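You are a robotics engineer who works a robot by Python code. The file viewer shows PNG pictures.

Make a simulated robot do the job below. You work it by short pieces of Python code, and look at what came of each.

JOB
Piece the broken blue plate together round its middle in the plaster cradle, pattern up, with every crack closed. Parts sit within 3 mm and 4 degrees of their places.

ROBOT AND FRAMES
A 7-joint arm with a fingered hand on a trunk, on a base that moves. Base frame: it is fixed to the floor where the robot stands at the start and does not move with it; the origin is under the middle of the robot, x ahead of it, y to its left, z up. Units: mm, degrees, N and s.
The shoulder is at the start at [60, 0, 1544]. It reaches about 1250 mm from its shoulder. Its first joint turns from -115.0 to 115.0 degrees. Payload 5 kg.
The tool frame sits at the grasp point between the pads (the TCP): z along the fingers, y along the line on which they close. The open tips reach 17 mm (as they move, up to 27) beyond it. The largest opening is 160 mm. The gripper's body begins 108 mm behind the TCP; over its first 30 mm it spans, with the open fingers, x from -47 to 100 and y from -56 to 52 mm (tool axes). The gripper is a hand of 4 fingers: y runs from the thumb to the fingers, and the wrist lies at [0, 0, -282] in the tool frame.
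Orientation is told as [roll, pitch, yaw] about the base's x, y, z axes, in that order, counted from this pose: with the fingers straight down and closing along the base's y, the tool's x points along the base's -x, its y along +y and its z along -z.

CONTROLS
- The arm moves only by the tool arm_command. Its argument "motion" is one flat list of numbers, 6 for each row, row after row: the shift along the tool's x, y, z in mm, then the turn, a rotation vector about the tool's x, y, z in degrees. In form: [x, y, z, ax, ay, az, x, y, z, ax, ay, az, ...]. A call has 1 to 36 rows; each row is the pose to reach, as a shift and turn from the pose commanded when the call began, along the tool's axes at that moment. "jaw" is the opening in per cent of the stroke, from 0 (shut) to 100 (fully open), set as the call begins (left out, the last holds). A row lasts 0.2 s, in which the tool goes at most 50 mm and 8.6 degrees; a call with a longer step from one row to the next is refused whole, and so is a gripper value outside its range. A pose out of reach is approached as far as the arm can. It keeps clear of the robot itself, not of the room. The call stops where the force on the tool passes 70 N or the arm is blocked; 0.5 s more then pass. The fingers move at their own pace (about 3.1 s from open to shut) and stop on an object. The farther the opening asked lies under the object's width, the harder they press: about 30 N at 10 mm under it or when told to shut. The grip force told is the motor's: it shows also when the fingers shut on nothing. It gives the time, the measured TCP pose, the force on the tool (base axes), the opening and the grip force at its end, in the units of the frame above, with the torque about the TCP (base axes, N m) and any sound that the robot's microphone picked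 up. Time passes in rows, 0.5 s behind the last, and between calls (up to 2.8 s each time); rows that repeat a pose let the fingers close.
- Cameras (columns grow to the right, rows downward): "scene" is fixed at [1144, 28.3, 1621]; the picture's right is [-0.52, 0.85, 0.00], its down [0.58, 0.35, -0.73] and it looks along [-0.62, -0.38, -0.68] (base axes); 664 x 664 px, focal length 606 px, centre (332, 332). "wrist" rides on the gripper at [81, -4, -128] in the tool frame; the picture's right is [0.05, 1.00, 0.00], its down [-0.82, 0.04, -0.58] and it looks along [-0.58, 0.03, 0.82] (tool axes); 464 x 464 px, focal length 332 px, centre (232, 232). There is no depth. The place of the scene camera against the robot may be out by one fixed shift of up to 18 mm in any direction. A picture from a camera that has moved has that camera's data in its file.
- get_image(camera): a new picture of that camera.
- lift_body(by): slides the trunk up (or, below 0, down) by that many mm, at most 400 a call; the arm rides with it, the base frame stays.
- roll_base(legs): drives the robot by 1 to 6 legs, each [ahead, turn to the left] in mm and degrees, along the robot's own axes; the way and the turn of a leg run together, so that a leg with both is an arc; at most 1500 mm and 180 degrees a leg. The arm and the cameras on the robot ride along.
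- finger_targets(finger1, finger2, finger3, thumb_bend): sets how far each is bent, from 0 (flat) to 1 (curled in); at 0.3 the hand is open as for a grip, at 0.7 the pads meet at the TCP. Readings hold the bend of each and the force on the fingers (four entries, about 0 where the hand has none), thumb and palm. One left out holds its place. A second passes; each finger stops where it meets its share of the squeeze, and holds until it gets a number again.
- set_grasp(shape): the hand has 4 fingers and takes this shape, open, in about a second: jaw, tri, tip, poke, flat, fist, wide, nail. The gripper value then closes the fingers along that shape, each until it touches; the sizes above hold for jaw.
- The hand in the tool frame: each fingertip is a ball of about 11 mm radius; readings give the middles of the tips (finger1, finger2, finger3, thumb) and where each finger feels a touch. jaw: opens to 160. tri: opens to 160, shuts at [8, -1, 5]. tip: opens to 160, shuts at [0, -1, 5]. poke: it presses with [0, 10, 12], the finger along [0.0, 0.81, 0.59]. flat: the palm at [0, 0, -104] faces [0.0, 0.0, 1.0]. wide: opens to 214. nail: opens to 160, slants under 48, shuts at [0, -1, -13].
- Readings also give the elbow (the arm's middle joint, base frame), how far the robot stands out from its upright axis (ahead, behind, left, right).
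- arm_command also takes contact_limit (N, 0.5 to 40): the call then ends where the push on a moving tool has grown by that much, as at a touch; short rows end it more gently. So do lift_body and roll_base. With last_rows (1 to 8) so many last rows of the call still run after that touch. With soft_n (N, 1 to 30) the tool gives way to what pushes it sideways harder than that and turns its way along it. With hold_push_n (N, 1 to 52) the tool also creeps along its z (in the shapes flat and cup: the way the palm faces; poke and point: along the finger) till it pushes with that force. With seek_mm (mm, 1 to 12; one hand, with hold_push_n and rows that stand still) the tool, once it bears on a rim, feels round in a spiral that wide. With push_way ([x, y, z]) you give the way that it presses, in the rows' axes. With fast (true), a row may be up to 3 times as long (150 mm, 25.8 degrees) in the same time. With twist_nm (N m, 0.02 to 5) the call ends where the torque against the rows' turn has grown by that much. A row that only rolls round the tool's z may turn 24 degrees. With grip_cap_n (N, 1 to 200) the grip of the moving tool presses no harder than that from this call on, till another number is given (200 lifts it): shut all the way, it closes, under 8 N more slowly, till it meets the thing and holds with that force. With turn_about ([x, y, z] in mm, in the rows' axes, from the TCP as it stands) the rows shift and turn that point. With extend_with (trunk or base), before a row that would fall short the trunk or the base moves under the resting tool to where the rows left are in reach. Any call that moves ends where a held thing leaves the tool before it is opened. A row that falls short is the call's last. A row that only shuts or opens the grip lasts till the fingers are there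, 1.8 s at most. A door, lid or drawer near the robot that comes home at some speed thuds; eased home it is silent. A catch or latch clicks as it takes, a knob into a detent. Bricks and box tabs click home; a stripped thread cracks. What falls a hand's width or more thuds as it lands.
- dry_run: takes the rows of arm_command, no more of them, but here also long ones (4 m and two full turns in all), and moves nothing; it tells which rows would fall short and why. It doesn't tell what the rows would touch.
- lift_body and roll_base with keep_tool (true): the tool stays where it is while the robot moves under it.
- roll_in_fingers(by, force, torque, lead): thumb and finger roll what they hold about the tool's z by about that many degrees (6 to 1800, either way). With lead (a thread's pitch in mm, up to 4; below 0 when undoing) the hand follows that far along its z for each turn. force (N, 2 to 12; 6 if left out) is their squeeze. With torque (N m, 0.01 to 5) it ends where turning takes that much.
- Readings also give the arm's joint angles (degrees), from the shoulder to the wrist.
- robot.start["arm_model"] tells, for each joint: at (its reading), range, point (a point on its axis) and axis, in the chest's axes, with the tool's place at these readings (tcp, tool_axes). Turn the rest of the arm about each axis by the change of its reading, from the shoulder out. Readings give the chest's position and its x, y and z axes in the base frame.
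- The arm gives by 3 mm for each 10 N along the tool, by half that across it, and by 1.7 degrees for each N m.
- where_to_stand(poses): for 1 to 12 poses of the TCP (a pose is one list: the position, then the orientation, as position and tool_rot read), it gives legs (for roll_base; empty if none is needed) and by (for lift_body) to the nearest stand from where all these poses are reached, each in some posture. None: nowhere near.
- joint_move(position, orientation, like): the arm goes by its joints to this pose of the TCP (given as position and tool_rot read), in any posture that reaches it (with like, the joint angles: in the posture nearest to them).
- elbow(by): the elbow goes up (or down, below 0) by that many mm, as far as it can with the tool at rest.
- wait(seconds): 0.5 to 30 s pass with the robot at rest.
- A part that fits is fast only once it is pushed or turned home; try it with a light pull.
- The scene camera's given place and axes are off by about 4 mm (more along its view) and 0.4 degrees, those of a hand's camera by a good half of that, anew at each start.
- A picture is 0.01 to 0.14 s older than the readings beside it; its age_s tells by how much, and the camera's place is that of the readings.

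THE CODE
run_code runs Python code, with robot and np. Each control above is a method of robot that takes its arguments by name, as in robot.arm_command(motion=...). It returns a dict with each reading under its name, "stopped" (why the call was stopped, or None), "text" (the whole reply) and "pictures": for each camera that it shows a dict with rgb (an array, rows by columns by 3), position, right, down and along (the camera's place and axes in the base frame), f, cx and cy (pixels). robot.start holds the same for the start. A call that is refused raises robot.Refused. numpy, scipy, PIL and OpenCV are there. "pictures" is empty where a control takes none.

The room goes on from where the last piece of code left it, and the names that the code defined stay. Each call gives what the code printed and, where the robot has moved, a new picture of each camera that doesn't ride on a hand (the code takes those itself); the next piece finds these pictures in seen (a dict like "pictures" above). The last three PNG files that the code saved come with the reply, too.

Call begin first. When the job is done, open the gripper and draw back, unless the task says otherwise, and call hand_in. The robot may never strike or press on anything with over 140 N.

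Request:
begin()

```text
The code runs in /workdir/runs/start0.
time: 0.0
position: [288.8, -674.3, 1098.8]
tool_rot: [0.0, 0.0, 0.0]
contact_force: [-0.6, -0.2, 0.6]
ft_torque: [0.02, 0.01, 0.02]
gripper_width: 159.7
grip_force: 0.1
shape: jaw
bend: [0.3, 0.3, 0.3, 0.3]
finger forces: [0.0, 0.0, 0.0, 0.0, 0.0, 0.0]
fingertips: [[29.9, 90.0, 6.6], [-0.3, 89.9, 6.8], [-29.8, 89.7, 7.3], [0.0, -92.0, 3.6]]
joint angles: [95.5, 66.5, 35.3, 91.7, 125.4, -40.6, 57.1]
elbow: [41.5, -472.0, 1709.9]
trunk travel left (down, up): [-899.0, 91.0]
robot x, y, heading: [-2.1, -0.9, -0.3]
stands out: [358.0, 310.0, 350.0, 783.0]
chest position: [0.8, -1.5, 1548.9]
chest axes: [[1.0, 0.0, 0.0], [0.0, 1.0, 0.0003], [0.0, -0.0003, 1.0]]
at 0 s; pictures: scene
```

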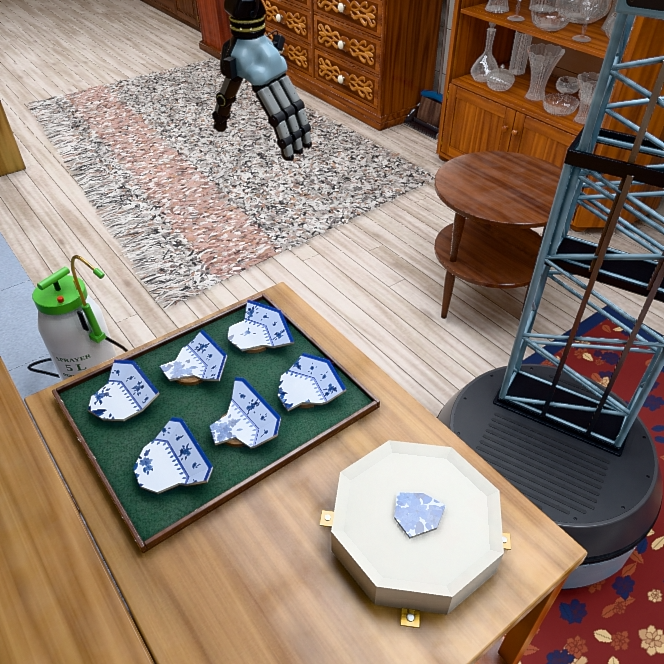

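```python
import numpy as np, cv2
from PIL import Image
print(robot.start.keys())
print(robot.start['arm_model'])
for k,v in robot.start['pictures'].items():
    print(k,{a:b for a,b in v.items() if a!='rgb'})
r=robot.get_image(camera='wrist')
print(r['text'])
print(r.keys())
w=r['pictures']['wrist']
print({a:b for a,b in w.items() if a!='rgb'})
Image.fromarray(w['rgb']).resize((928,928),Image.LANCZOS).save('w.png')
s=robot.start['pictures']['scene']['rgb']
Image.fromarray(s[270:570,40:400]).resize((1440,1200),Image.LANCZOS).save('s1.png')
Image.fromarray(s[420:640,300:540]).resize((1200,1100),Image.LANCZOS).save('s2.png')
```

```text
dict_keys(['stopped', 'text', 'time', 'position', 'tool_rot', 'contact_force', 'ft_torque', 'gripper_width', 'grip_force', 'shape', 'bend', 'finger forces', 'fingertips', 'joint angles', 'elbow', 'trunk travel left (down, up)', 'robot x, y, heading', 'stands out', 'chest position', 'chest axes', 'pictures', 'arm_model'])
{'at': [95.47, 66.48, 35.28, 91.67, 125.44, -40.56, 57.15], 'range': [[-112.0, 112.0], [-18.0, 155.0], [-147.0, 147.0], [2.0, 147.0], [-164.0, 164.0], [-115.0, 115.0], [-172.0, 172.0]], 'point': [[60.0, 0.4, -103.9], [60.0, 0.4, -3.9], [46.9, -136.3, 55.9], [39.8, -471.6, 163.0], [117.3, -563.5, 67.3], [288.4, -674.0, -170.7], [288.4, -674.0, -240.7]], 'axis': [[0.0, -0.0003, -1.0], [0.9954, -0.0954, 0.0], [-0.0875, -0.9127, 0.3992], [0.8346, 0.1517, 0.5296], [0.5462, -0.3527, -0.7598], [-0.5422, -0.8402, 0.0003], [-0.0001, -0.0002, -1.0]], 'slides': [False, False, False, False, False, False, False], 'tcp': [288.4, -674.1, -452.5], 'tool_axes': [[-1.0, -0.0003, 0.0001], [-0.0003, 1.0, -0.0002], [-0.0001, -0.0002, -1.0]]}
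scene {'position': array([1144. ,   28.3, 1621. ]), 'right': array([-0.5191,  0.8547,  0.    ]), 'down': array([ 0.5837,  0.3545, -0.7304]), 'along': array([-0.6243, -0.3792, -0.683 ]), 'f': 606.1, 'cx': 332.0, 'cy': 332.0, 'age_s': 0.076}
wrist {'position': array([ 208.2, -678.3, 1226.6]), 'right': array([-5.220e-02,  9.986e-01, -7.000e-04]), 'down': array([0.8154, 0.043 , 0.5773]), 'along': array([ 0.5766,  0.0295, -0.8166]), 'f': 332.2, 'cx': 232.0, 'cy': 232.0, 'age_s': 0.016}
taken
dict_keys(['stopped', 'text', 'taken', 'pictures'])
{'position': array([ 208.2, -678.3, 1226.6]), 'right': array([-5.220e-02,  9.986e-01, -7.000e-04]), 'down': array([0.8154, 0.043 , 0.5773]), 'along': array([ 0.5766,  0.0295, -0.8166]), 'f': 332.2, 'cx': 232.0, 'cy': 232.0, 'age_s': 0.016}
at 0 s; pictures: w.png, s1.png, s2.png
```

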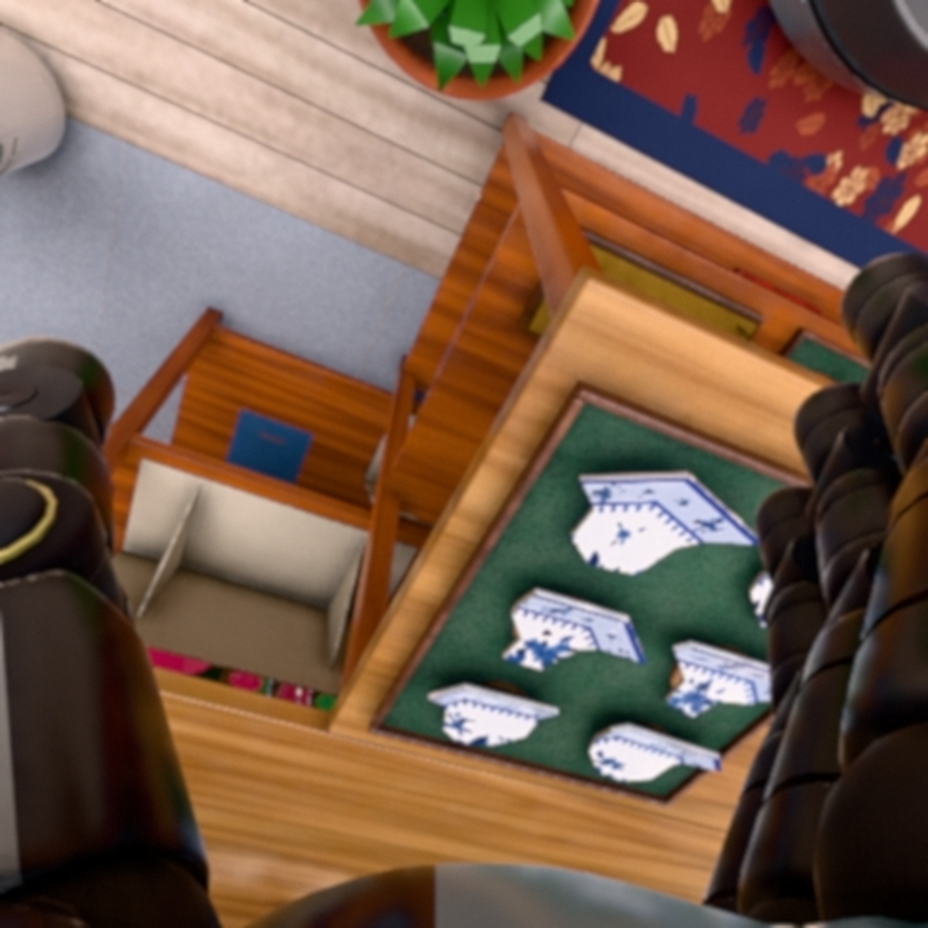

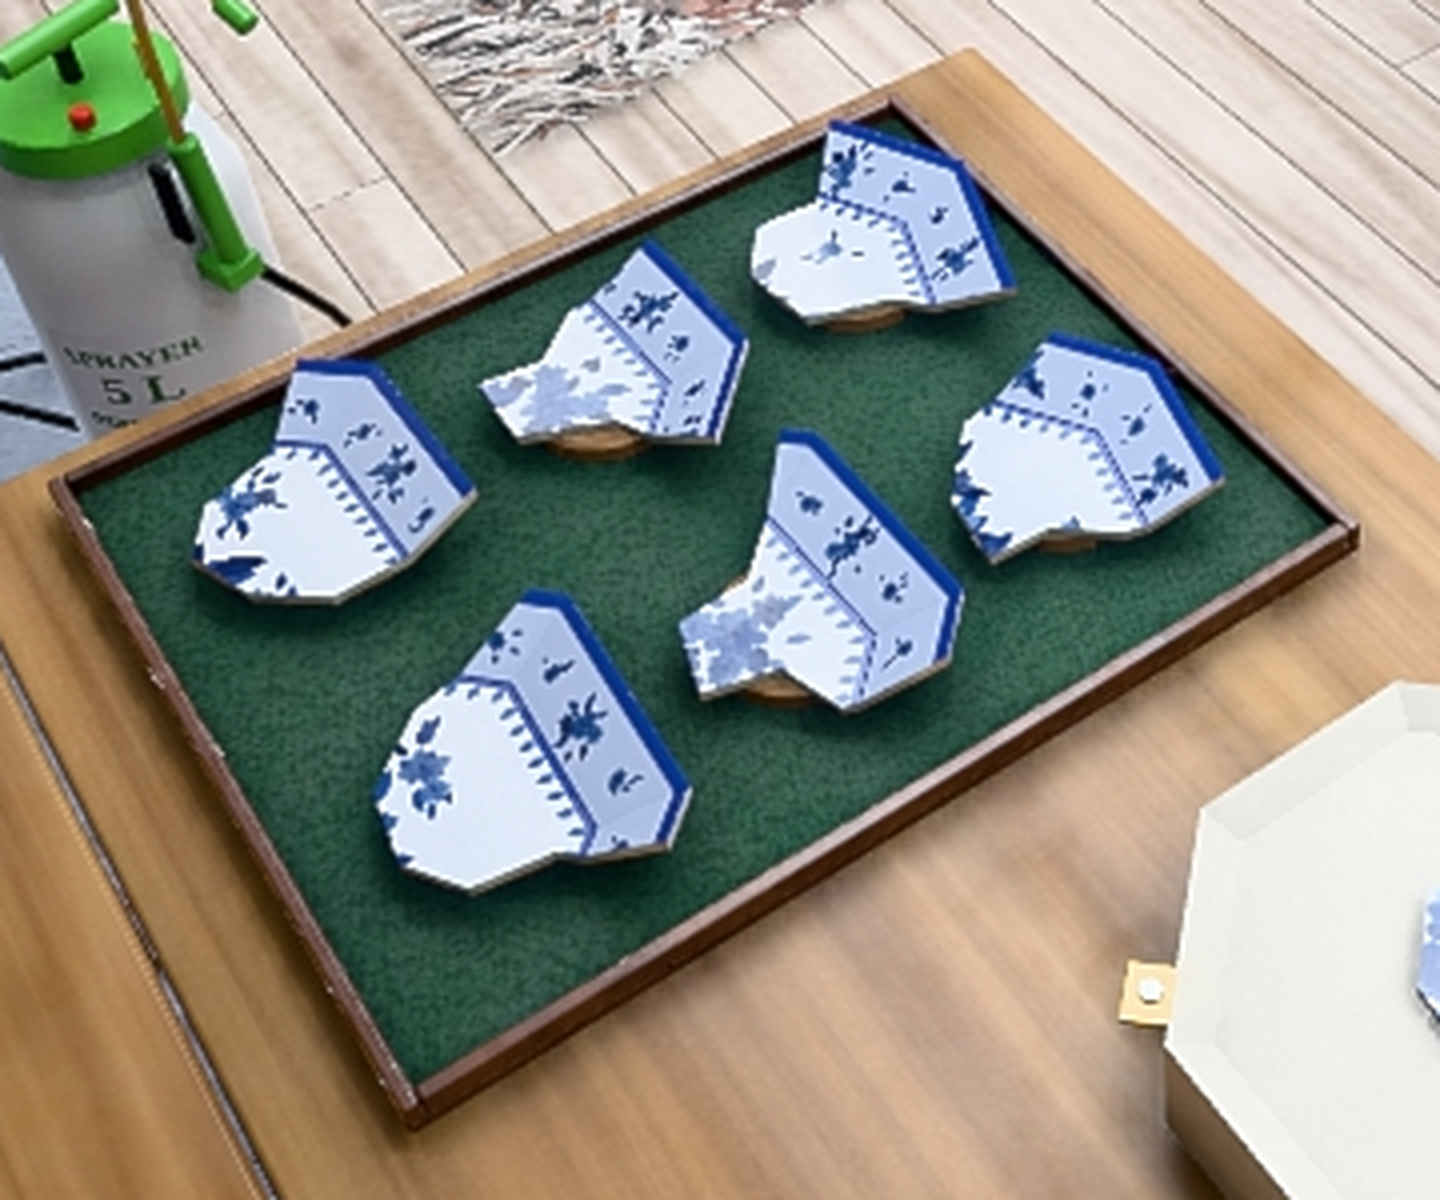

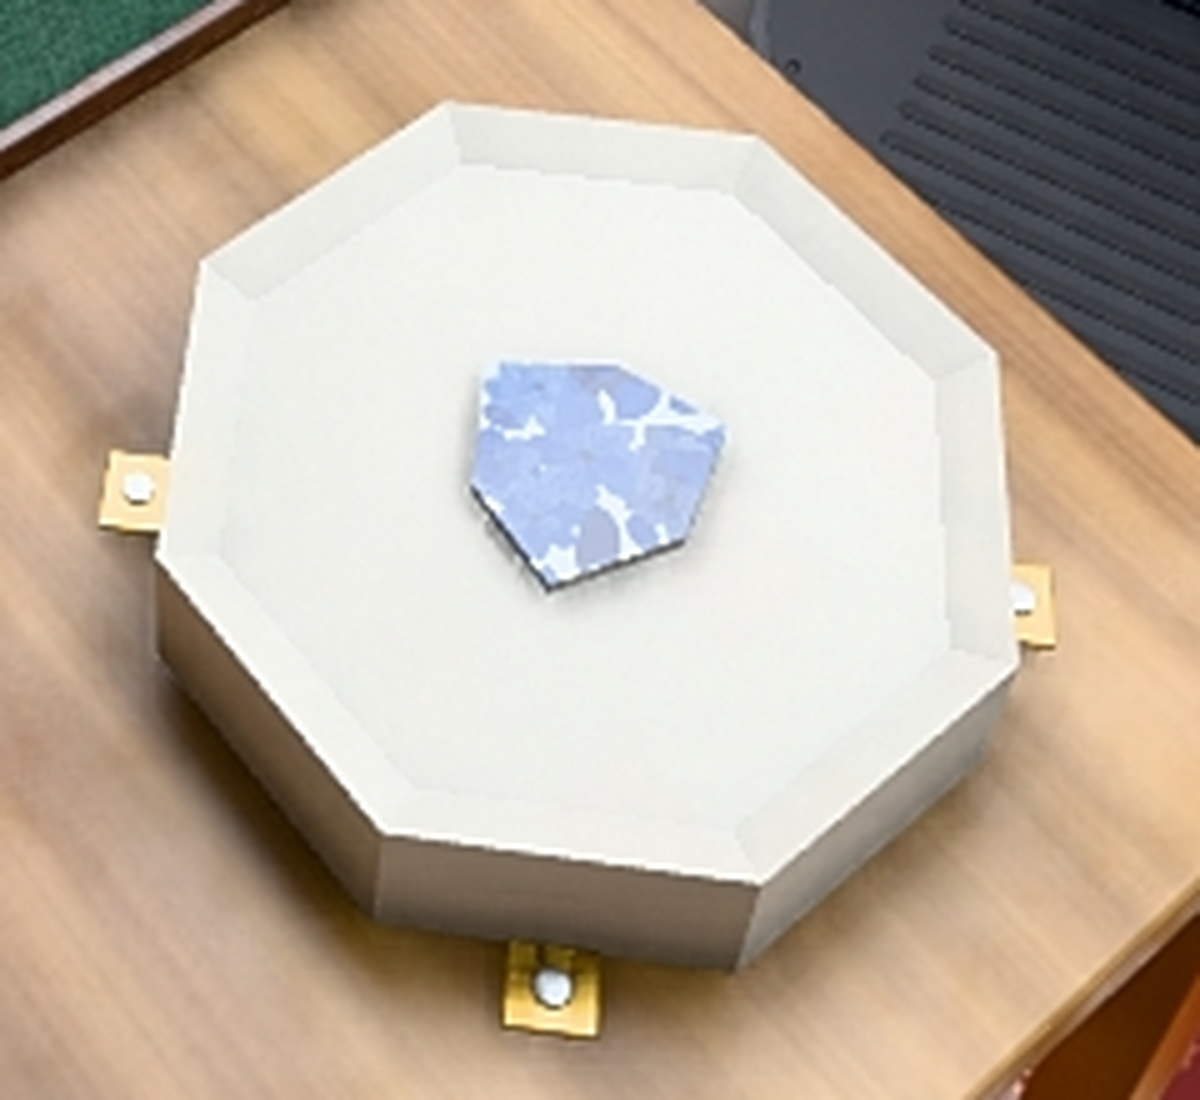

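```python
from scipy.spatial.transform import Rotation as Rot
import pickle, time
R0=np.diag([-1.,1,-1])
def rpy2R(rpy): return Rot.from_euler('xyz',rpy,degrees=True).as_matrix()@R0
def R2rpy(R): return Rot.from_matrix(R@R0.T).as_euler('xyz',degrees=True)
def ray(c,uv):
    uv=np.asarray(uv,float)
    d=np.asarray(c['along'])+((uv[...,0:1]-c['cx'])/c['f'])*np.asarray(c['right'])+((uv[...,1:2]-c['cy'])/c['f'])*np.asarray(c['down'])
    return d/np.linalg.norm(d,axis=-1,keepdims=True)
def proj(c,P):
    d=np.asarray(P,float)-c['position']
    z=d@c['along']
    return np.stack([c['cx']+c['f']*(d@c['right'])/z,c['cy']+c['f']*(d@c['down'])/z],-1)
def onz(c,uv,z):
    d=ray(c,uv); t=(z-c['position'][2])/d[...,2:3]
    return c['position']+t*d
def tri(obs):
    A=np.zeros((3,3));b=np.zeros(3)
    for c,uv in obs:
        d=ray(c,uv);M=np.eye(3)-np.outer(d,d);A+=M;b+=M@c['position']
    P=np.linalg.solve(A,b)
    return P,[np.round(proj(c,P)-uv,1) for c,uv in obs]
S0=robot.start['pictures']['scene'];W0=w
print(tri([(S0,(263.25,295)),(W0,(291.5,194))]))
print(tri([(S0,(282,282)),(W0,(292.5,136))]))
print(tri([(S0,(53,390)),(W0,(186,364))]))
print(tri([(S0,(143,548)),(W0,(334,400))]))
print(tri([(S0,(280.5,310.5)),(W0,(344.5,236))]))
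print(tri([(S0,(248,300)),(W0,(290,238))]))
```

```text
(array([ 411.94694792, -585.03000965,  840.79156644]), [array([-2.7, -0.1]), array([ 3.7, -2.1])])
(array([ 340.4144636 , -591.27238156,  822.59899781]), [array([-3.1,  0.1]), array([ 4.8, -2.9])])
(array([ 802.84664366, -737.76234965,  841.36328261]), [array([-0.5, -0.2]), array([ 0.3, -0.3])])
(array([ 932.94455631, -408.45895658,  833.72170433]), [array([-2.4, -0.4]), array([ 1.2, -0.8])])
(array([ 457.36573398, -509.89463904,  866.59034934]), [array([-3.2,  0.1]), array([ 4.1, -2.1])])
(array([ 463.8478188 , -582.09058757,  866.79737285]), [array([-3.3, -0.4]), array([ 4.1, -2.4])])
at 0 s; pictures: none, as the robot has not moved
```

```python
ST=dict(robot.start)
def upd(r):
    global ST
    if 'position' in r and r['position'] is not None: ST=r
    return r
def cur(): return np.array(ST['position'],float), rpy2R(ST['tool_rot'])
def rows_to(p,R,p0=None,Rs=None,step=35,astep=6,n=None):
    if p0 is None: p0,Rs=cur()
    d=Rs.T@(np.asarray(p,float)-p0); rv=Rot.from_matrix(Rs.T@R).as_rotvec(degrees=True)
    if n is None: n=max(1,int(np.ceil(max(np.linalg.norm(d)/step,np.linalg.norm(rv)/astep))))
    return [list(np.r_[d*(i+1)/n,rv*(i+1)/n]) for i in range(n)]
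def flat(rows): return [float(x) for r in rows for x in r]
def brief(r):
    return 'p=%s rpy=%s F=%s T=%s w=%s g=%s stop=%s'%(r['position'],r['tool_rot'],r['contact_force'],r['ft_torque'],r['gripper_width'],r['grip_force'],r['stopped'])
def go(p,R,step=35,astep=6,verbose=True,**kw):
    for it in range(6):
        rows=rows_to(p,R,step=step,astep=astep)
        r=upd(robot.arm_command(motion=flat(rows[:36]),**kw))
        if r['stopped'] or len(rows)<=36: break
    if verbose: print(brief(r))
    return r
def dry(p,R):
    r=robot.dry_run(motion=flat(rows_to(p,R,n=12)))
    return r['text']
p0,Rs=cur()
CAMP=Rs.T@(W0['position']-p0); CAMR=Rs.T@np.stack([W0['right'],W0['down'],W0['along']],1)
print(CAMP,CAMR)
def campose(target,dist,R):
    # tool position such that wrist camera looks at target from dist
    a=R@CAMR[:,2]
    return np.asarray(target,float)-a*dist-R@CAMP
print(onz(S0,(418,512),870))
for uv in [(258,328),(195,358),(122,393),(310,382),(245,420),(172,460)]: print(onz(S0,uv,850))
for rpy in ([0,35,0],[0,20,0],[0,20,-90],[0,35,90],[0,35,180],[0,35,-90]):
    R=rpy2R(rpy); print(rpy,R@CAMR[:,2]); p=campose([650,-540,850],380,R); print(p,dry(p,R))
```

```text
[  80.6   -4.  -127.8] [[ 5.220e-02 -8.154e-01 -5.766e-01]
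 [ 9.986e-01  4.300e-02  2.950e-02]
 [ 7.000e-04 -5.773e-01  8.166e-01]]
[706.20238416 -99.08692703 870.        ]
[ 501.92694875 -524.0941005   850.        ]
[ 623.84290478 -573.08675627  850.        ]
[ 750.91447599 -623.60802295  850.        ]
[ 565.88981967 -366.90132337  850.        ]
[ 689.59615376 -411.81222661  850.        ]
[ 808.80549853 -459.72556179  850.        ]
[0, 35, 0] [ 0.00394055  0.0295     -0.99964373]
[ 641.2231769  -547.21       1078.94672635] every row is in reach
fingertips at the last pose, as now bent (base frame): [[612.0, -457.0, 1090.0], [637.0, -457.0, 1072.0], [661.0, -457.0, 1055.0], [638.0, -639.0, 1075.0]]
[0, 20, 0] [ 0.26253312  0.0295     -0.96456181]
[ 582.2664668  -547.21       1068.87394685] every row is in reach
fingertips at the last pose, as now bent (base frame): [[551.0, -457.0, 1072.0], [579.0, -457.0, 1062.0], [608.0, -457.0, 1051.0], [581.0, -639.0, 1064.0]]
[0, 20, -90] [ 0.0295     -0.26253312 -0.96456181]
[ 642.79       -472.2664668  1068.87394685] every row is in reach
fingertips at the last pose, as now bent (base frame): [[732.0, -442.0, 1072.0], [732.0, -470.0, 1062.0], [732.0, -498.0, 1051.0], [550.0, -471.0, 1064.0]]
[0, 35, 90] [-0.0295      0.00394055 -0.99964373]
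[ 657.21       -548.7768231  1078.94672635] every row is in reach
fingertips at the last pose, as now bent (base frame): [[567.0, -577.0, 1090.0], [567.0, -553.0, 1072.0], [567.0, -528.0, 1055.0], [749.0, -551.0, 1075.0]]
[0, 35, 180] [-0.00394055 -0.0295     -0.99964373]
[ 658.7768231  -532.79       1078.94672635] every row is in reach
fingertips at the last pose, as now bent (base frame): [[687.0, -623.0, 1090.0], [662.0, -623.0, 1072.0], [638.0, -623.0, 1055.0], [661.0, -441.0, 1075.0]]
[0, 35, -90] [ 0.0295     -0.00394055 -0.99964373]
[ 642.79       -531.2231769  1078.94672635] every row is in reach
fingertips at the last pose, as now bent (base frame): [[732.0, -503.0, 1090.0], [732.0, -527.0, 1072.0], [732.0, -552.0, 1055.0], [550.0, -529.0, 1075.0]]
at 0 s; pictures: scene
```

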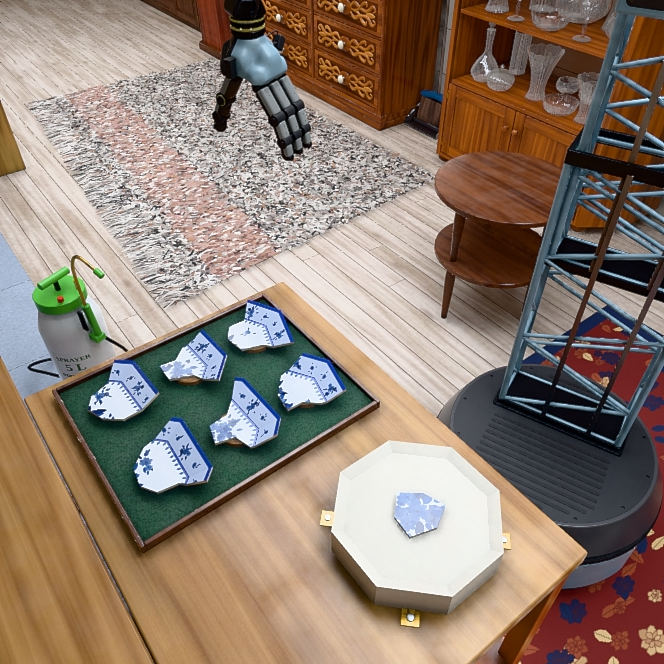

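```python
import os
os.makedirs('pics',exist_ok=True)
VIEWS={}
def snap(name,cam='wrist',save=True,scale=2):
    c=robot.get_image(camera=cam)['pictures'][cam]
    c=dict(c); c['tcp']=list(ST['position']); c['rpy']=list(ST['tool_rot']); c['tips']=ST.get('fingertips')
    VIEWS[name]=c
    pickle.dump(c,open('pics/%s.pk'%name,'wb'))
    if save:
        im=Image.fromarray(c['rgb']); im.resize((im.width*scale,im.height*scale),Image.BICUBIC).save(name+'.png')
    return c
R=rpy2R([0,35,-20]); p=campose([655,-495,850],400,R)
r=go(p,R); print(r['text'])
c=snap('t0')
```

```text
p=[644.4, -499.9, 1097.3] rpy=[0.1, 35.2, -20.0] F=[0.3, -0.8, -1.4] T=[0.0, -0.02, 0.0] w=159.7 g=0.2 stop=None
time: 3.8
position: [644.4, -499.9, 1097.3]
tool_rot: [0.1, 35.2, -20.0]
contact_force: [0.3, -0.8, -1.4]
ft_torque: [0.0, -0.02, 0.0]
gripper_width: 159.7
grip_force: 0.2
shape: jaw
bend: [0.3, 0.3, 0.3, 0.3]
finger forces: [0.1, 0.1, 0.1, 0.0, 0.0, 0.0]
fingertips: [[30.6, 89.6, 6.3], [0.6, 90.2, 5.4], [-30.1, 90.1, 5.2], [0.0, -92.0, 3.6]]
joint angles: [44.6, 90.9, 30.7, 30.7, 140.7, -98.1, 83.1]
elbow: [430.6, -330.0, 1498.3]
joints allow a turn about the tool's z of: [90.0, -260.0]
trunk travel left (down, up): [-899.0, 91.0]
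robot x, y, heading: [-2.1, -0.9, -0.3]
stands out: [863.0, 310.0, 350.0, 613.0]
chest position: [0.9, -1.4, 1548.9]
chest axes: [[1.0, 0.0001, 0.0], [-0.0001, 1.0, 0.0002], [0.0, -0.0002, 1.0]]
at 4 s; pictures: scene, t0.png
```

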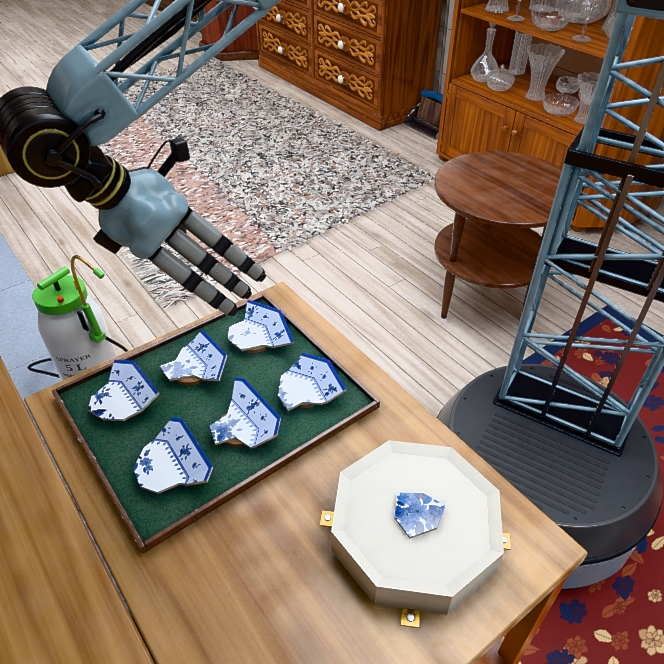

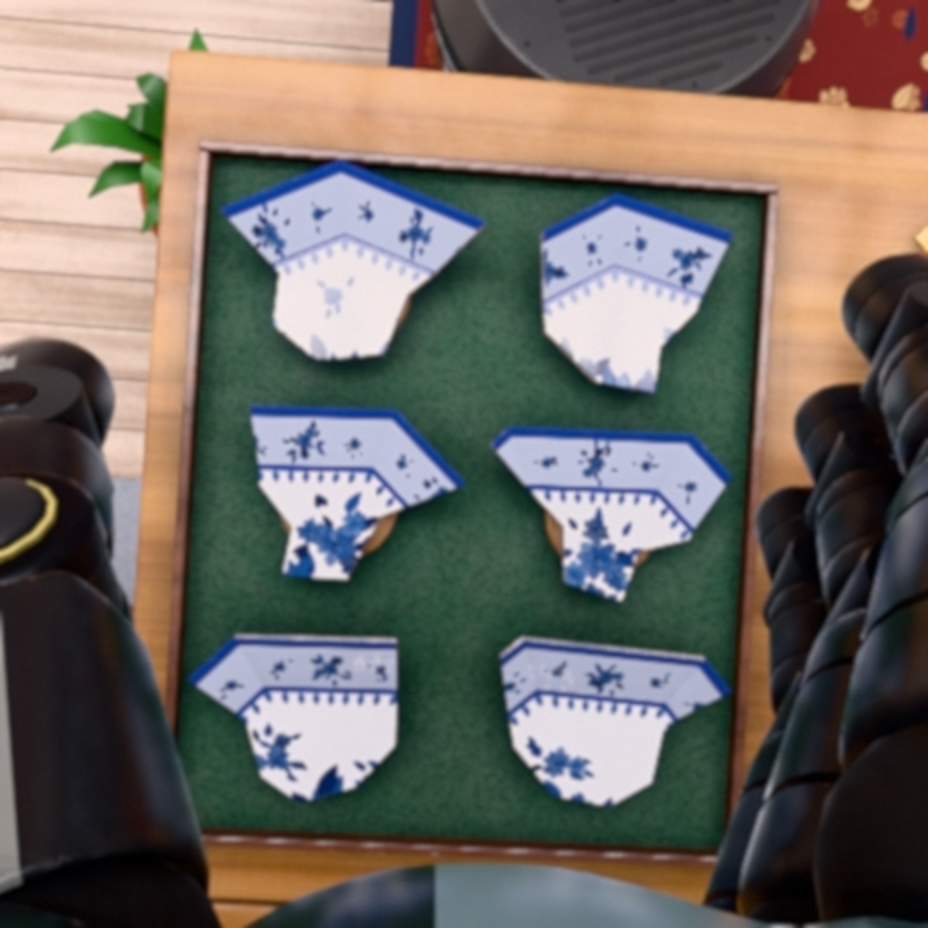

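```python
R=rpy2R([0,15,-20]); p=campose([655,-495,850],400,R)
r=go(p,R)
c=snap('t1')
R=rpy2R([0,35,-20]); p=campose([706,-99,870],380,R)
print(dry(p,R))
r=go(p,R)
c=snap('c0')
```

```text
p=[565.3, -467.7, 1082.8] rpy=[-0.5, 14.8, -19.9] F=[-0.2, 0.3, -0.1] T=[0.01, -0.02, 0.0] w=159.7 g=0.1 stop=None
every row is in reach
fingertips at the last pose, as now bent (base frame): [[699.0, -11.0, 1113.0], [722.0, -20.0, 1096.0], [745.0, -28.0, 1079.0], [661.0, -191.0, 1096.0]]
p=[695.1, -106.2, 1102.5] rpy=[0.5, 34.8, -19.7] F=[-0.5, 0.0, 0.5] T=[0.0, 0.0, -0.03] w=159.7 g=0.1 stop=None
at 8 s; pictures: scene, t1.png, c0.png
```

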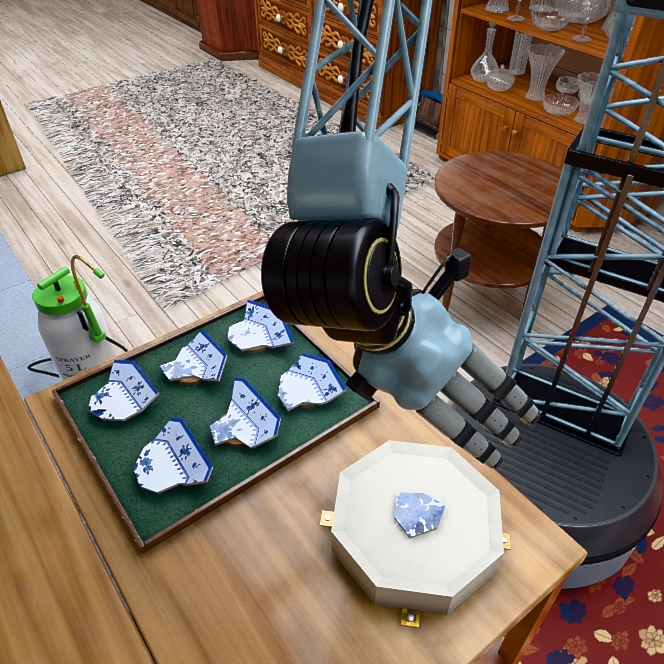

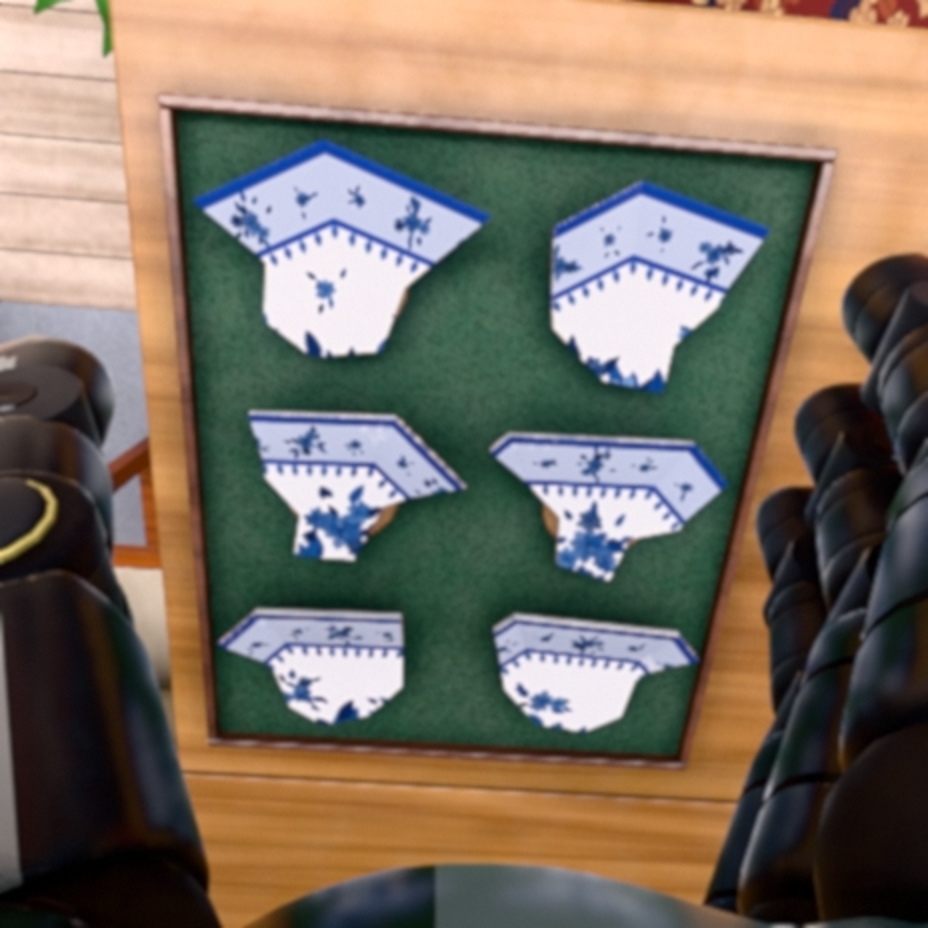

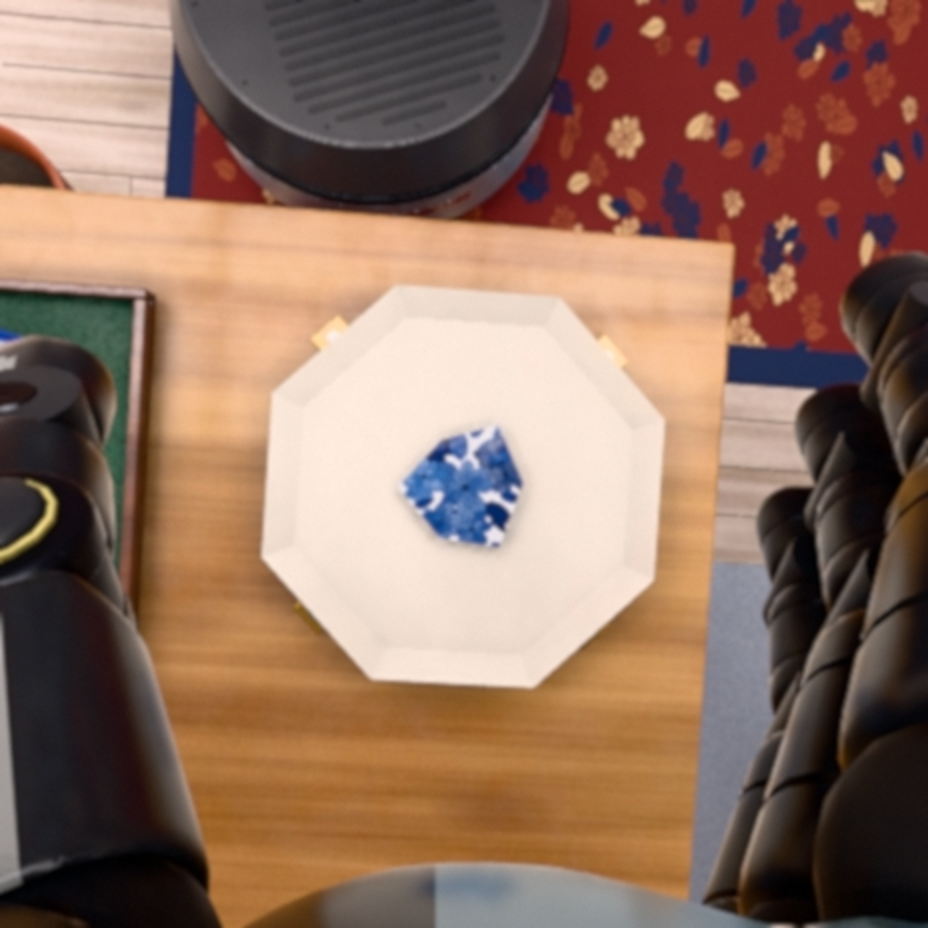

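```python
t0,t1=VIEWS['t0'],VIEWS['t1']
for a,b in [((344,161),(324,140)),((345,235),(335,221)),((384,356),(381,353)),((655,392),(663,392)),((617,194),(643,181)),((283,574),(294,554)),((623,601),(612,582)),((190,680),(219,642)),((203,143),(161,97)),((778,186),(836,151))]:
    print(tri([(t0,np.array(a)/2),(t1,np.array(b)/2)]))
for i,rpy in enumerate([[0,0,-20],[0,15,60]]):
    R=rpy2R(rpy); p=campose([706,-99,870],330,R)
    print(p,dry(p,R)[:100])
    r=go(p,R)
    c=snap('c%d'%(i+1))
```

```text
(array([ 470.41867003, -509.27823318,  869.10056121]), [array([-0.2, -0.1]), array([0.2, 0. ])])
(array([ 505.56797889, -520.99011929,  854.12953277]), [array([0.8, 0.1]), array([-0.9, -0.1])])
(array([ 579.50886617, -521.29822858,  850.12636191]), [array([0.3, 0. ]), array([-0.3, -0. ])])
(array([ 648.8693423 , -371.93691683,  850.85630101]), [array([ 0.6, -0. ]), array([-0.5, -0. ])])
(array([ 533.60818129, -364.61221086,  868.24004456]), [array([ 0.4, -0.1]), array([-0.4,  0. ])])
(array([ 685.43927638, -617.92411583,  848.94568445]), [array([0.4, 0. ]), array([-0.4,  0. ])])
(array([ 762.96619818, -428.35663196,  852.2756951 ]), [array([0.9, 0. ]), array([-0.8, -0.1])])
(array([ 726.39140048, -684.09301696,  860.47937186]), [array([0.2, 0. ]), array([-0.2,  0. ])])
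(array([ 423.33413533, -586.57053394,  842.59227325]), [array([0.6, 0.1]), array([-0.7, -0.1])])
(array([ 549.85843547, -257.15769813,  841.82166456]), [array([ 0.3, -0.1]), array([-0.3,  0. ])])
[ 600.97490722  -66.8770519  1011.678     ] every row is in reach
fingertips at the last pose, as now bent (base frame): [[603.0, 29.0, 1004.0],
p=[599.3, -65.6, 1009.7] rpy=[0.3, 0.0, -20.5] F=[0.2, 0.0, 0.5] T=[0.02, -0.02, 0.0] w=159.7 g=0.0 stop=None
[ 676.33073164 -161.85868022 1035.23719445] every row is in reach
fingertips at the last pose, as now bent (base frame): [[585.0, -144.0, 1038.0
p=[678.8, -163.6, 1035.0] rpy=[0.5, 15.4, 60.6] F=[-0.4, 0.9, -0.2] T=[0.01, 0.0, 0.01] w=159.7 g=0.1 stop=None
at 13 s; pictures: scene, c1.png, c2.png
```

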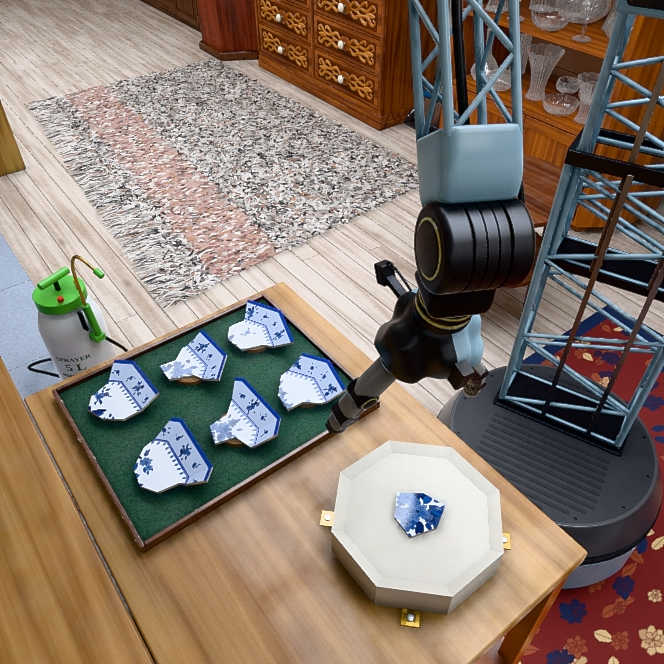

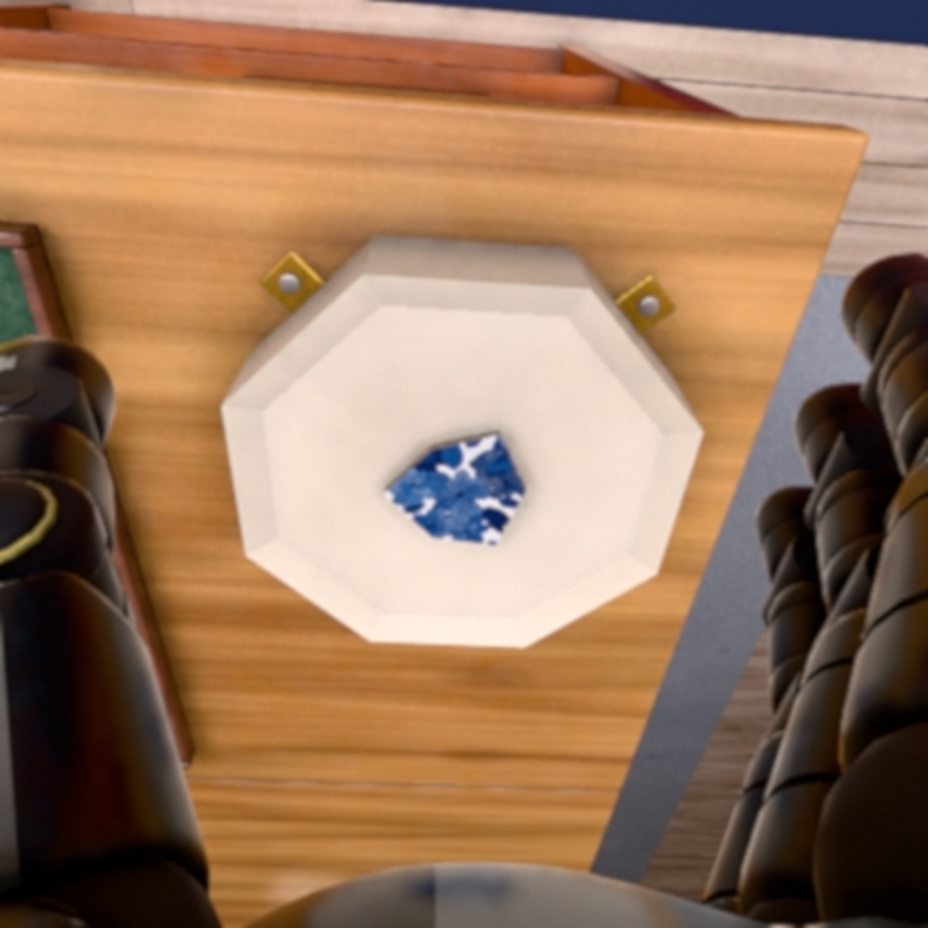

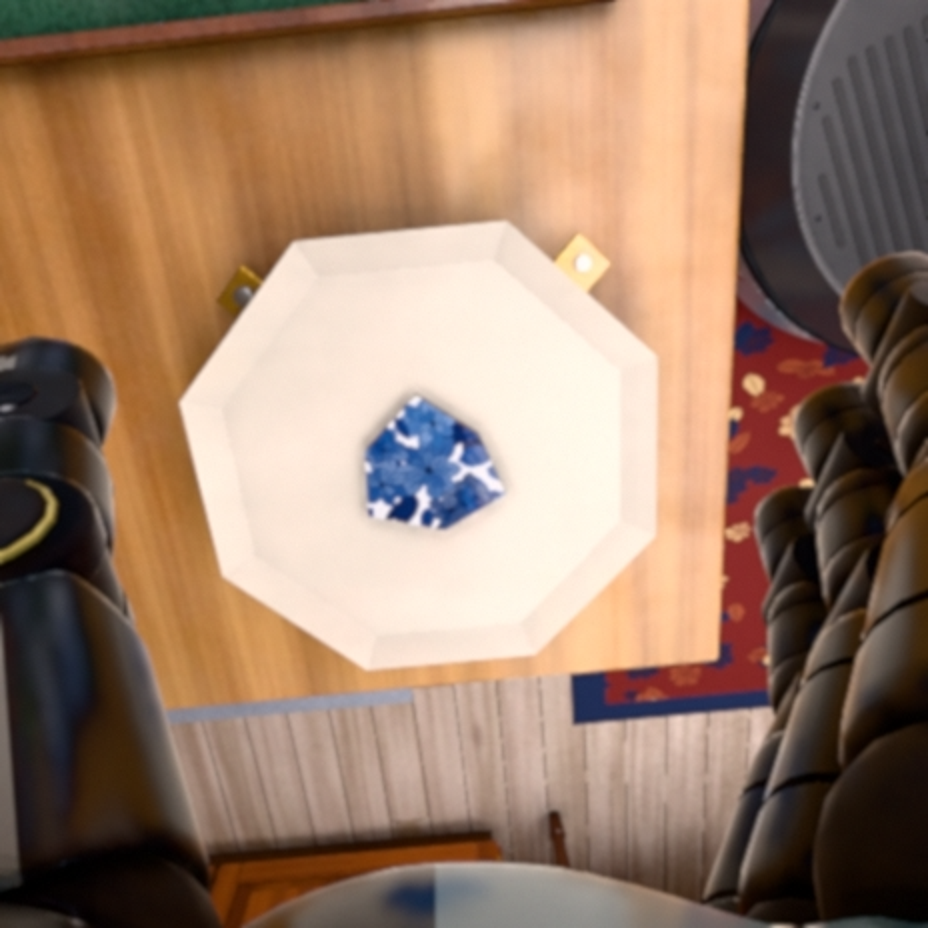

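```python
CMD=list(cur())
LOG=[]
def go(p,R,step=35,astep=6,verbose=True,hold=0,n=None,**kw):
    global CMD
    p=np.asarray(p,float)
    for it in range(6):
        rows=rows_to(p,R,CMD[0],CMD[1],step=step,astep=astep,n=n)
        more=len(rows)>36
        rows=(rows+[rows[-1]]*hold)[:36]
        r=upd(robot.arm_command(motion=flat(rows),**kw))
        l=np.array(rows[-1])
        if r['stopped']:
            CMD=list(cur())
        else:
            CMD=[CMD[0]+CMD[1]@l[:3],CMD[1]@Rot.from_rotvec(l[3:],degrees=True).as_matrix()]
        LOG.append((CMD[0].copy(),CMD[1].copy(),{k:v for k,v in r.items() if k!='pictures'}))
        if r['stopped'] or not more: break
    if verbose:
        pm,Rm=cur()
        print(brief(r),'| err',np.round(pm-CMD[0],1),np.round(Rot.from_matrix(Rm@CMD[1].T).as_rotvec(degrees=True),2))
        if 'short' in r['text']: print(r['text'][:400])
    return r
def dry(p,R):
    r=robot.dry_run(motion=flat(rows_to(p,R,CMD[0],CMD[1],n=12)))
    return r['text'].split('fingertips at')[0].strip()
CC=np.array([715,-103,870.])
for i,(rpy,d) in enumerate([([0,35,60],300),([0,30,20],280),([20,20,-20],300),([-20,20,-20],300),([0,35,-20],270),([0,10,-70],320),([0,30,-110],300),([0,5,-150],320),([0,30,-190],300)]):
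    R=rpy2R(rpy); p=campose(CC,d,R)
    t=dry(p,R); print(np.round(p),t[:100])
    if t.startswith('every'):
        r=go(p,R,hold=2); print(r['joint angles'])
        c=snap('c%d'%(i+3),save=False)
def sheet(names,fn,cols=3,scale=1):
    ims=[VIEWS[n]['rgb'] for n in names]
    while len(ims)%cols: ims.append(np.zeros_like(ims[0]))
    a=np.vstack([np.hstack(ims[i:i+cols]) for i in range(0,len(ims),cols)])
    im=Image.fromarray(a); im.resize((int(im.width*scale),int(im.height*scale)),Image.BICUBIC).save(fn)
sheet([n for n in VIEWS if n[0]=='c'][3:],'sheet.png')
```

```text
[ 715. -113. 1019.] every row is in reach
p=[714.3, -109.8, 1019.9] rpy=[-0.4, 34.9, 59.7] F=[0.6, -0.2, -0.2] T=[0.0, -0.04, 0.02] w=159.7 g=0.0 stop=None | err [-0.7  3.   0.9] [-0.08 -0.33 -0.07]
[16.4, 78.7, 28.8, 79.8, 112.6, -69.1, 76.6]
[ 698. -114.  998.] every row is in reach
p=[698.1, -111.2, 998.1] rpy=[0.1, 29.9, 20.1] F=[-0.1, -0.1, -0.2] T=[0.02, -0.03, -0.04] w=159.7 g=0.1 stop=None | err [0.1 2.5 0.3] [ 0.12 -0.06  0.05]
[23.5, 83.0, 32.2, 71.3, 129.8, -70.5, 94.8]
[ 653. -128. 1004.] every row is in reach
p=[651.8, -125.5, 1003.8] rpy=[19.8, 19.8, -20.0] F=[0.8, 0.4, 0.0] T=[-0.01, -0.03, -0.03] w=159.7 g=0.1 stop=None | err [-1.2  2.4  0.3] [-0.25 -0.12  0.07]
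[50.1, 81.6, 42.0, 88.7, 142.8, -47.3, 114.3]
[ 681.  -53. 1007.] every row is in reach
p=[680.4, -51.6, 1008.0] rpy=[-19.9, 19.5, -20.1] F=[-1.2, 0.6, 0.1] T=[0.03, 0.0, 0.01] w=159.7 g=0.2 stop=None | err [-1.1  1.4  1.4] [-0.08 -0.5  -0.13]
[16.6, 76.9, 26.5, 80.1, 134.0, -62.5, 137.9]
[ 706. -104.  989.] every row is in reach
p=[703.6, -103.5, 989.0] rpy=[0.0, 34.6, -20.2] F=[0.3, -0.7, -0.3] T=[-0.03, 0.01, 0.04] w=159.7 g=0.0 stop=None | err [-2.2  0.4  0. ] [-0.14 -0.38 -0.2 ]
[30.3, 89.3, 38.7, 60.8, 142.9, -77.2, 117.5]
[ 683.  -30. 1020.] every row is in reach
p=[681.6, -27.9, 1019.8] rpy=[0.5, 9.8, -70.1] F=[-0.1, -0.5, 0.3] T=[0.01, -0.03, 0.0] w=159.7 g=0.0 stop=None | err [-1.2  2.6  0.3] [-0.02 -0.53 -0.19]
[23.0, 66.5, 20.9, 99.7, 151.6, -22.9, 173.6]
[ 718.  -81. 1018.] would fall short: row 8, 9, 10, 11, 12 (row 8: joint 5, 7 at its end (1 is at the shoulder); short b
[ 792.  -52. 1012.] would fall short: row 2, 3, 4, 5, 6, 7, 8, 9, 10, 11, 12 (row 2: joint 5, 7 at its end (1 is at the 
[ 737. -102. 1018.] would fall short: row 2, 3, 4, 5, 6, 7, 8, 9, 10, 11, 12 (row 2: joint 5, 7 at its end (1 is at the
at 27 s; pictures: scene, sheet.png
```

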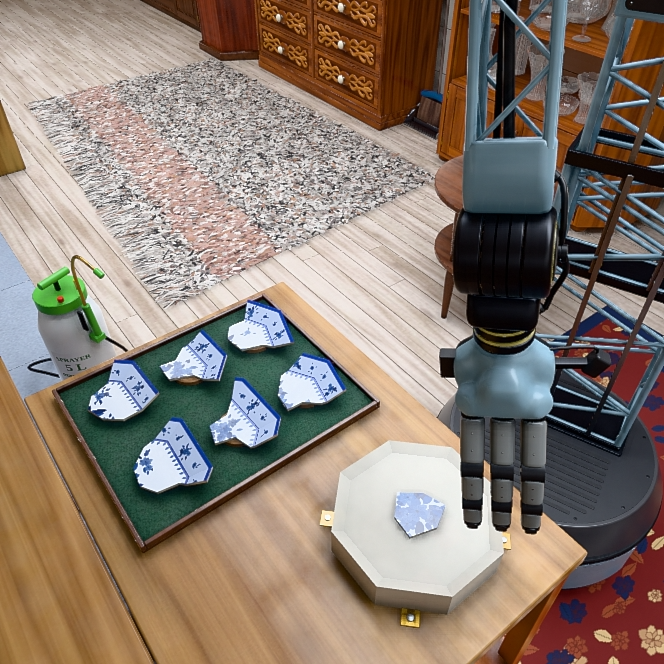

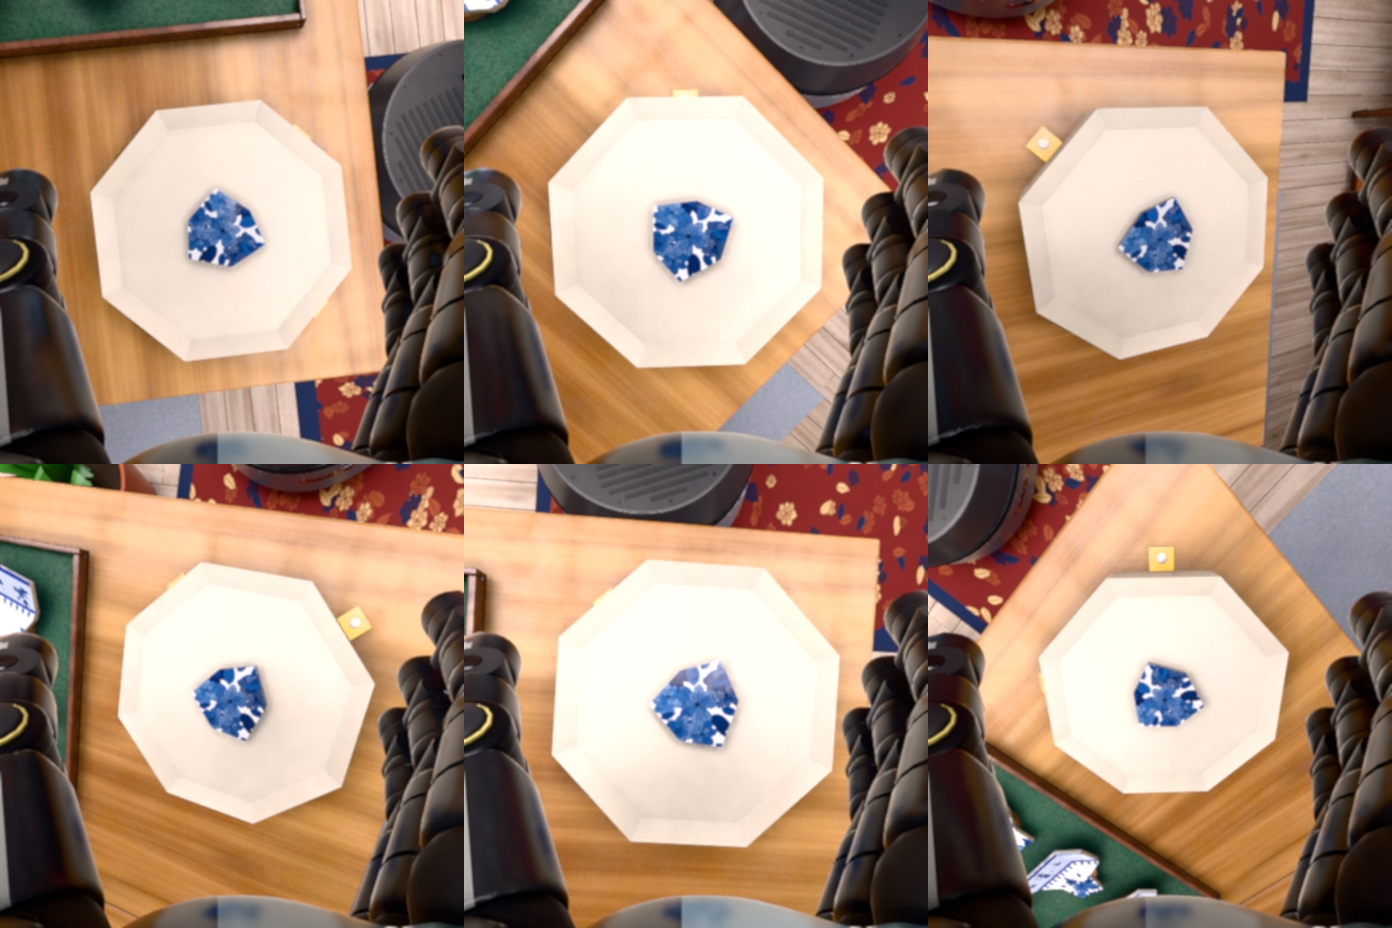

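```python
from scipy.optimize import least_squares
from scipy.ndimage import map_coordinates, gaussian_filter, gaussian_filter1d
c0,c1,c2=VIEWS['c0'],VIEWS['c1'],VIEWS['c2']
for a,b in [((397,285),(361,274)),((560,297),(590,286)),((665,419),(703,432)),((654,580),(657,574)),((534,688),(526,647)),((371,679),(370,641)),((262,556),(246,554)),((273,392),(221,406)),((405,318),(381,306)),((545,327),(569,317)),((497,426),(498,435)),((500,546),(497,544))]:
    print(tri([(c0,np.array(a)/2),(c1,np.array(b)/2)]))
# check the camera pose given vs tcp reading
for n in ['c0','c3','c5','t0']:
    c=VIEWS[n];Rm=rpy2R(c['rpy']);print(Rm.T@(c['position']-c['tcp']),np.round(Rot.from_matrix(CAMR.T@Rm.T@np.stack([c['right'],c['down'],c['along']],1)).as_rotvec(degrees=True),2))
```

```text
(array([ 599.13072585, -107.97165485,  870.01876276]), [array([-0.3, -0.1]), array([0.4, 0.1])])
(array([633.12586452, -19.78687586, 868.37526224]), [array([-0.2,  0. ]), array([0.2, 0. ])])
(array([719.04947707,  17.15069309, 870.37678731]), [array([-0.1,  0. ]), array([0.2, 0.1])])
(array([806.70976211, -16.94467378, 869.84451352]), [array([-0.1,  0. ]), array([0.2, 0.1])])
(array([ 845.58060533, -102.46877761,  868.40971785]), [array([0.1, 0. ]), array([-0.1,  0. ])])
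(array([ 810.70702709, -190.84153336,  868.78292779]), [array([-0., -0.]), array([0.1, 0. ])])
(array([ 723.91866021, -228.22692516,  868.6943668 ]), [array([0.2, 0. ]), array([-0.1,  0. ])])
(array([ 636.6005208 , -193.38890658,  870.57140444]), [array([-0., -0.]), array([0., 0.])])
(array([ 616.99143799, -108.30941211,  861.17011007]), [array([0.6, 0.1]), array([-0.8, -0. ])])
(array([646.40361581, -31.43596538, 862.20798651]), [array([ 0.4, -0. ]), array([-0.5,  0. ])])
(array([693.43730429, -76.86967483, 866.27734105]), [array([0.1, 0. ]), array([-0.1,  0. ])])
(array([760.63282788, -96.44964225, 866.67577577]), [array([-0., -0.]), array([0.1, 0. ])])
[  79.49814305   -4.03232703 -127.70178382] [-0.12 -0.07  0.09]
[  81.32654637   -5.84156389 -128.071968  ] [-0.06 -0.07  0.01]
[  79.7090093    -3.20928499 -128.80149194] [ 0.   -0.04  0.12]
[  79.69603142   -3.42105392 -128.57654905] [ 0.06 -0.13 -0.02]
at 27 s; pictures: none, as the robot has not moved
```

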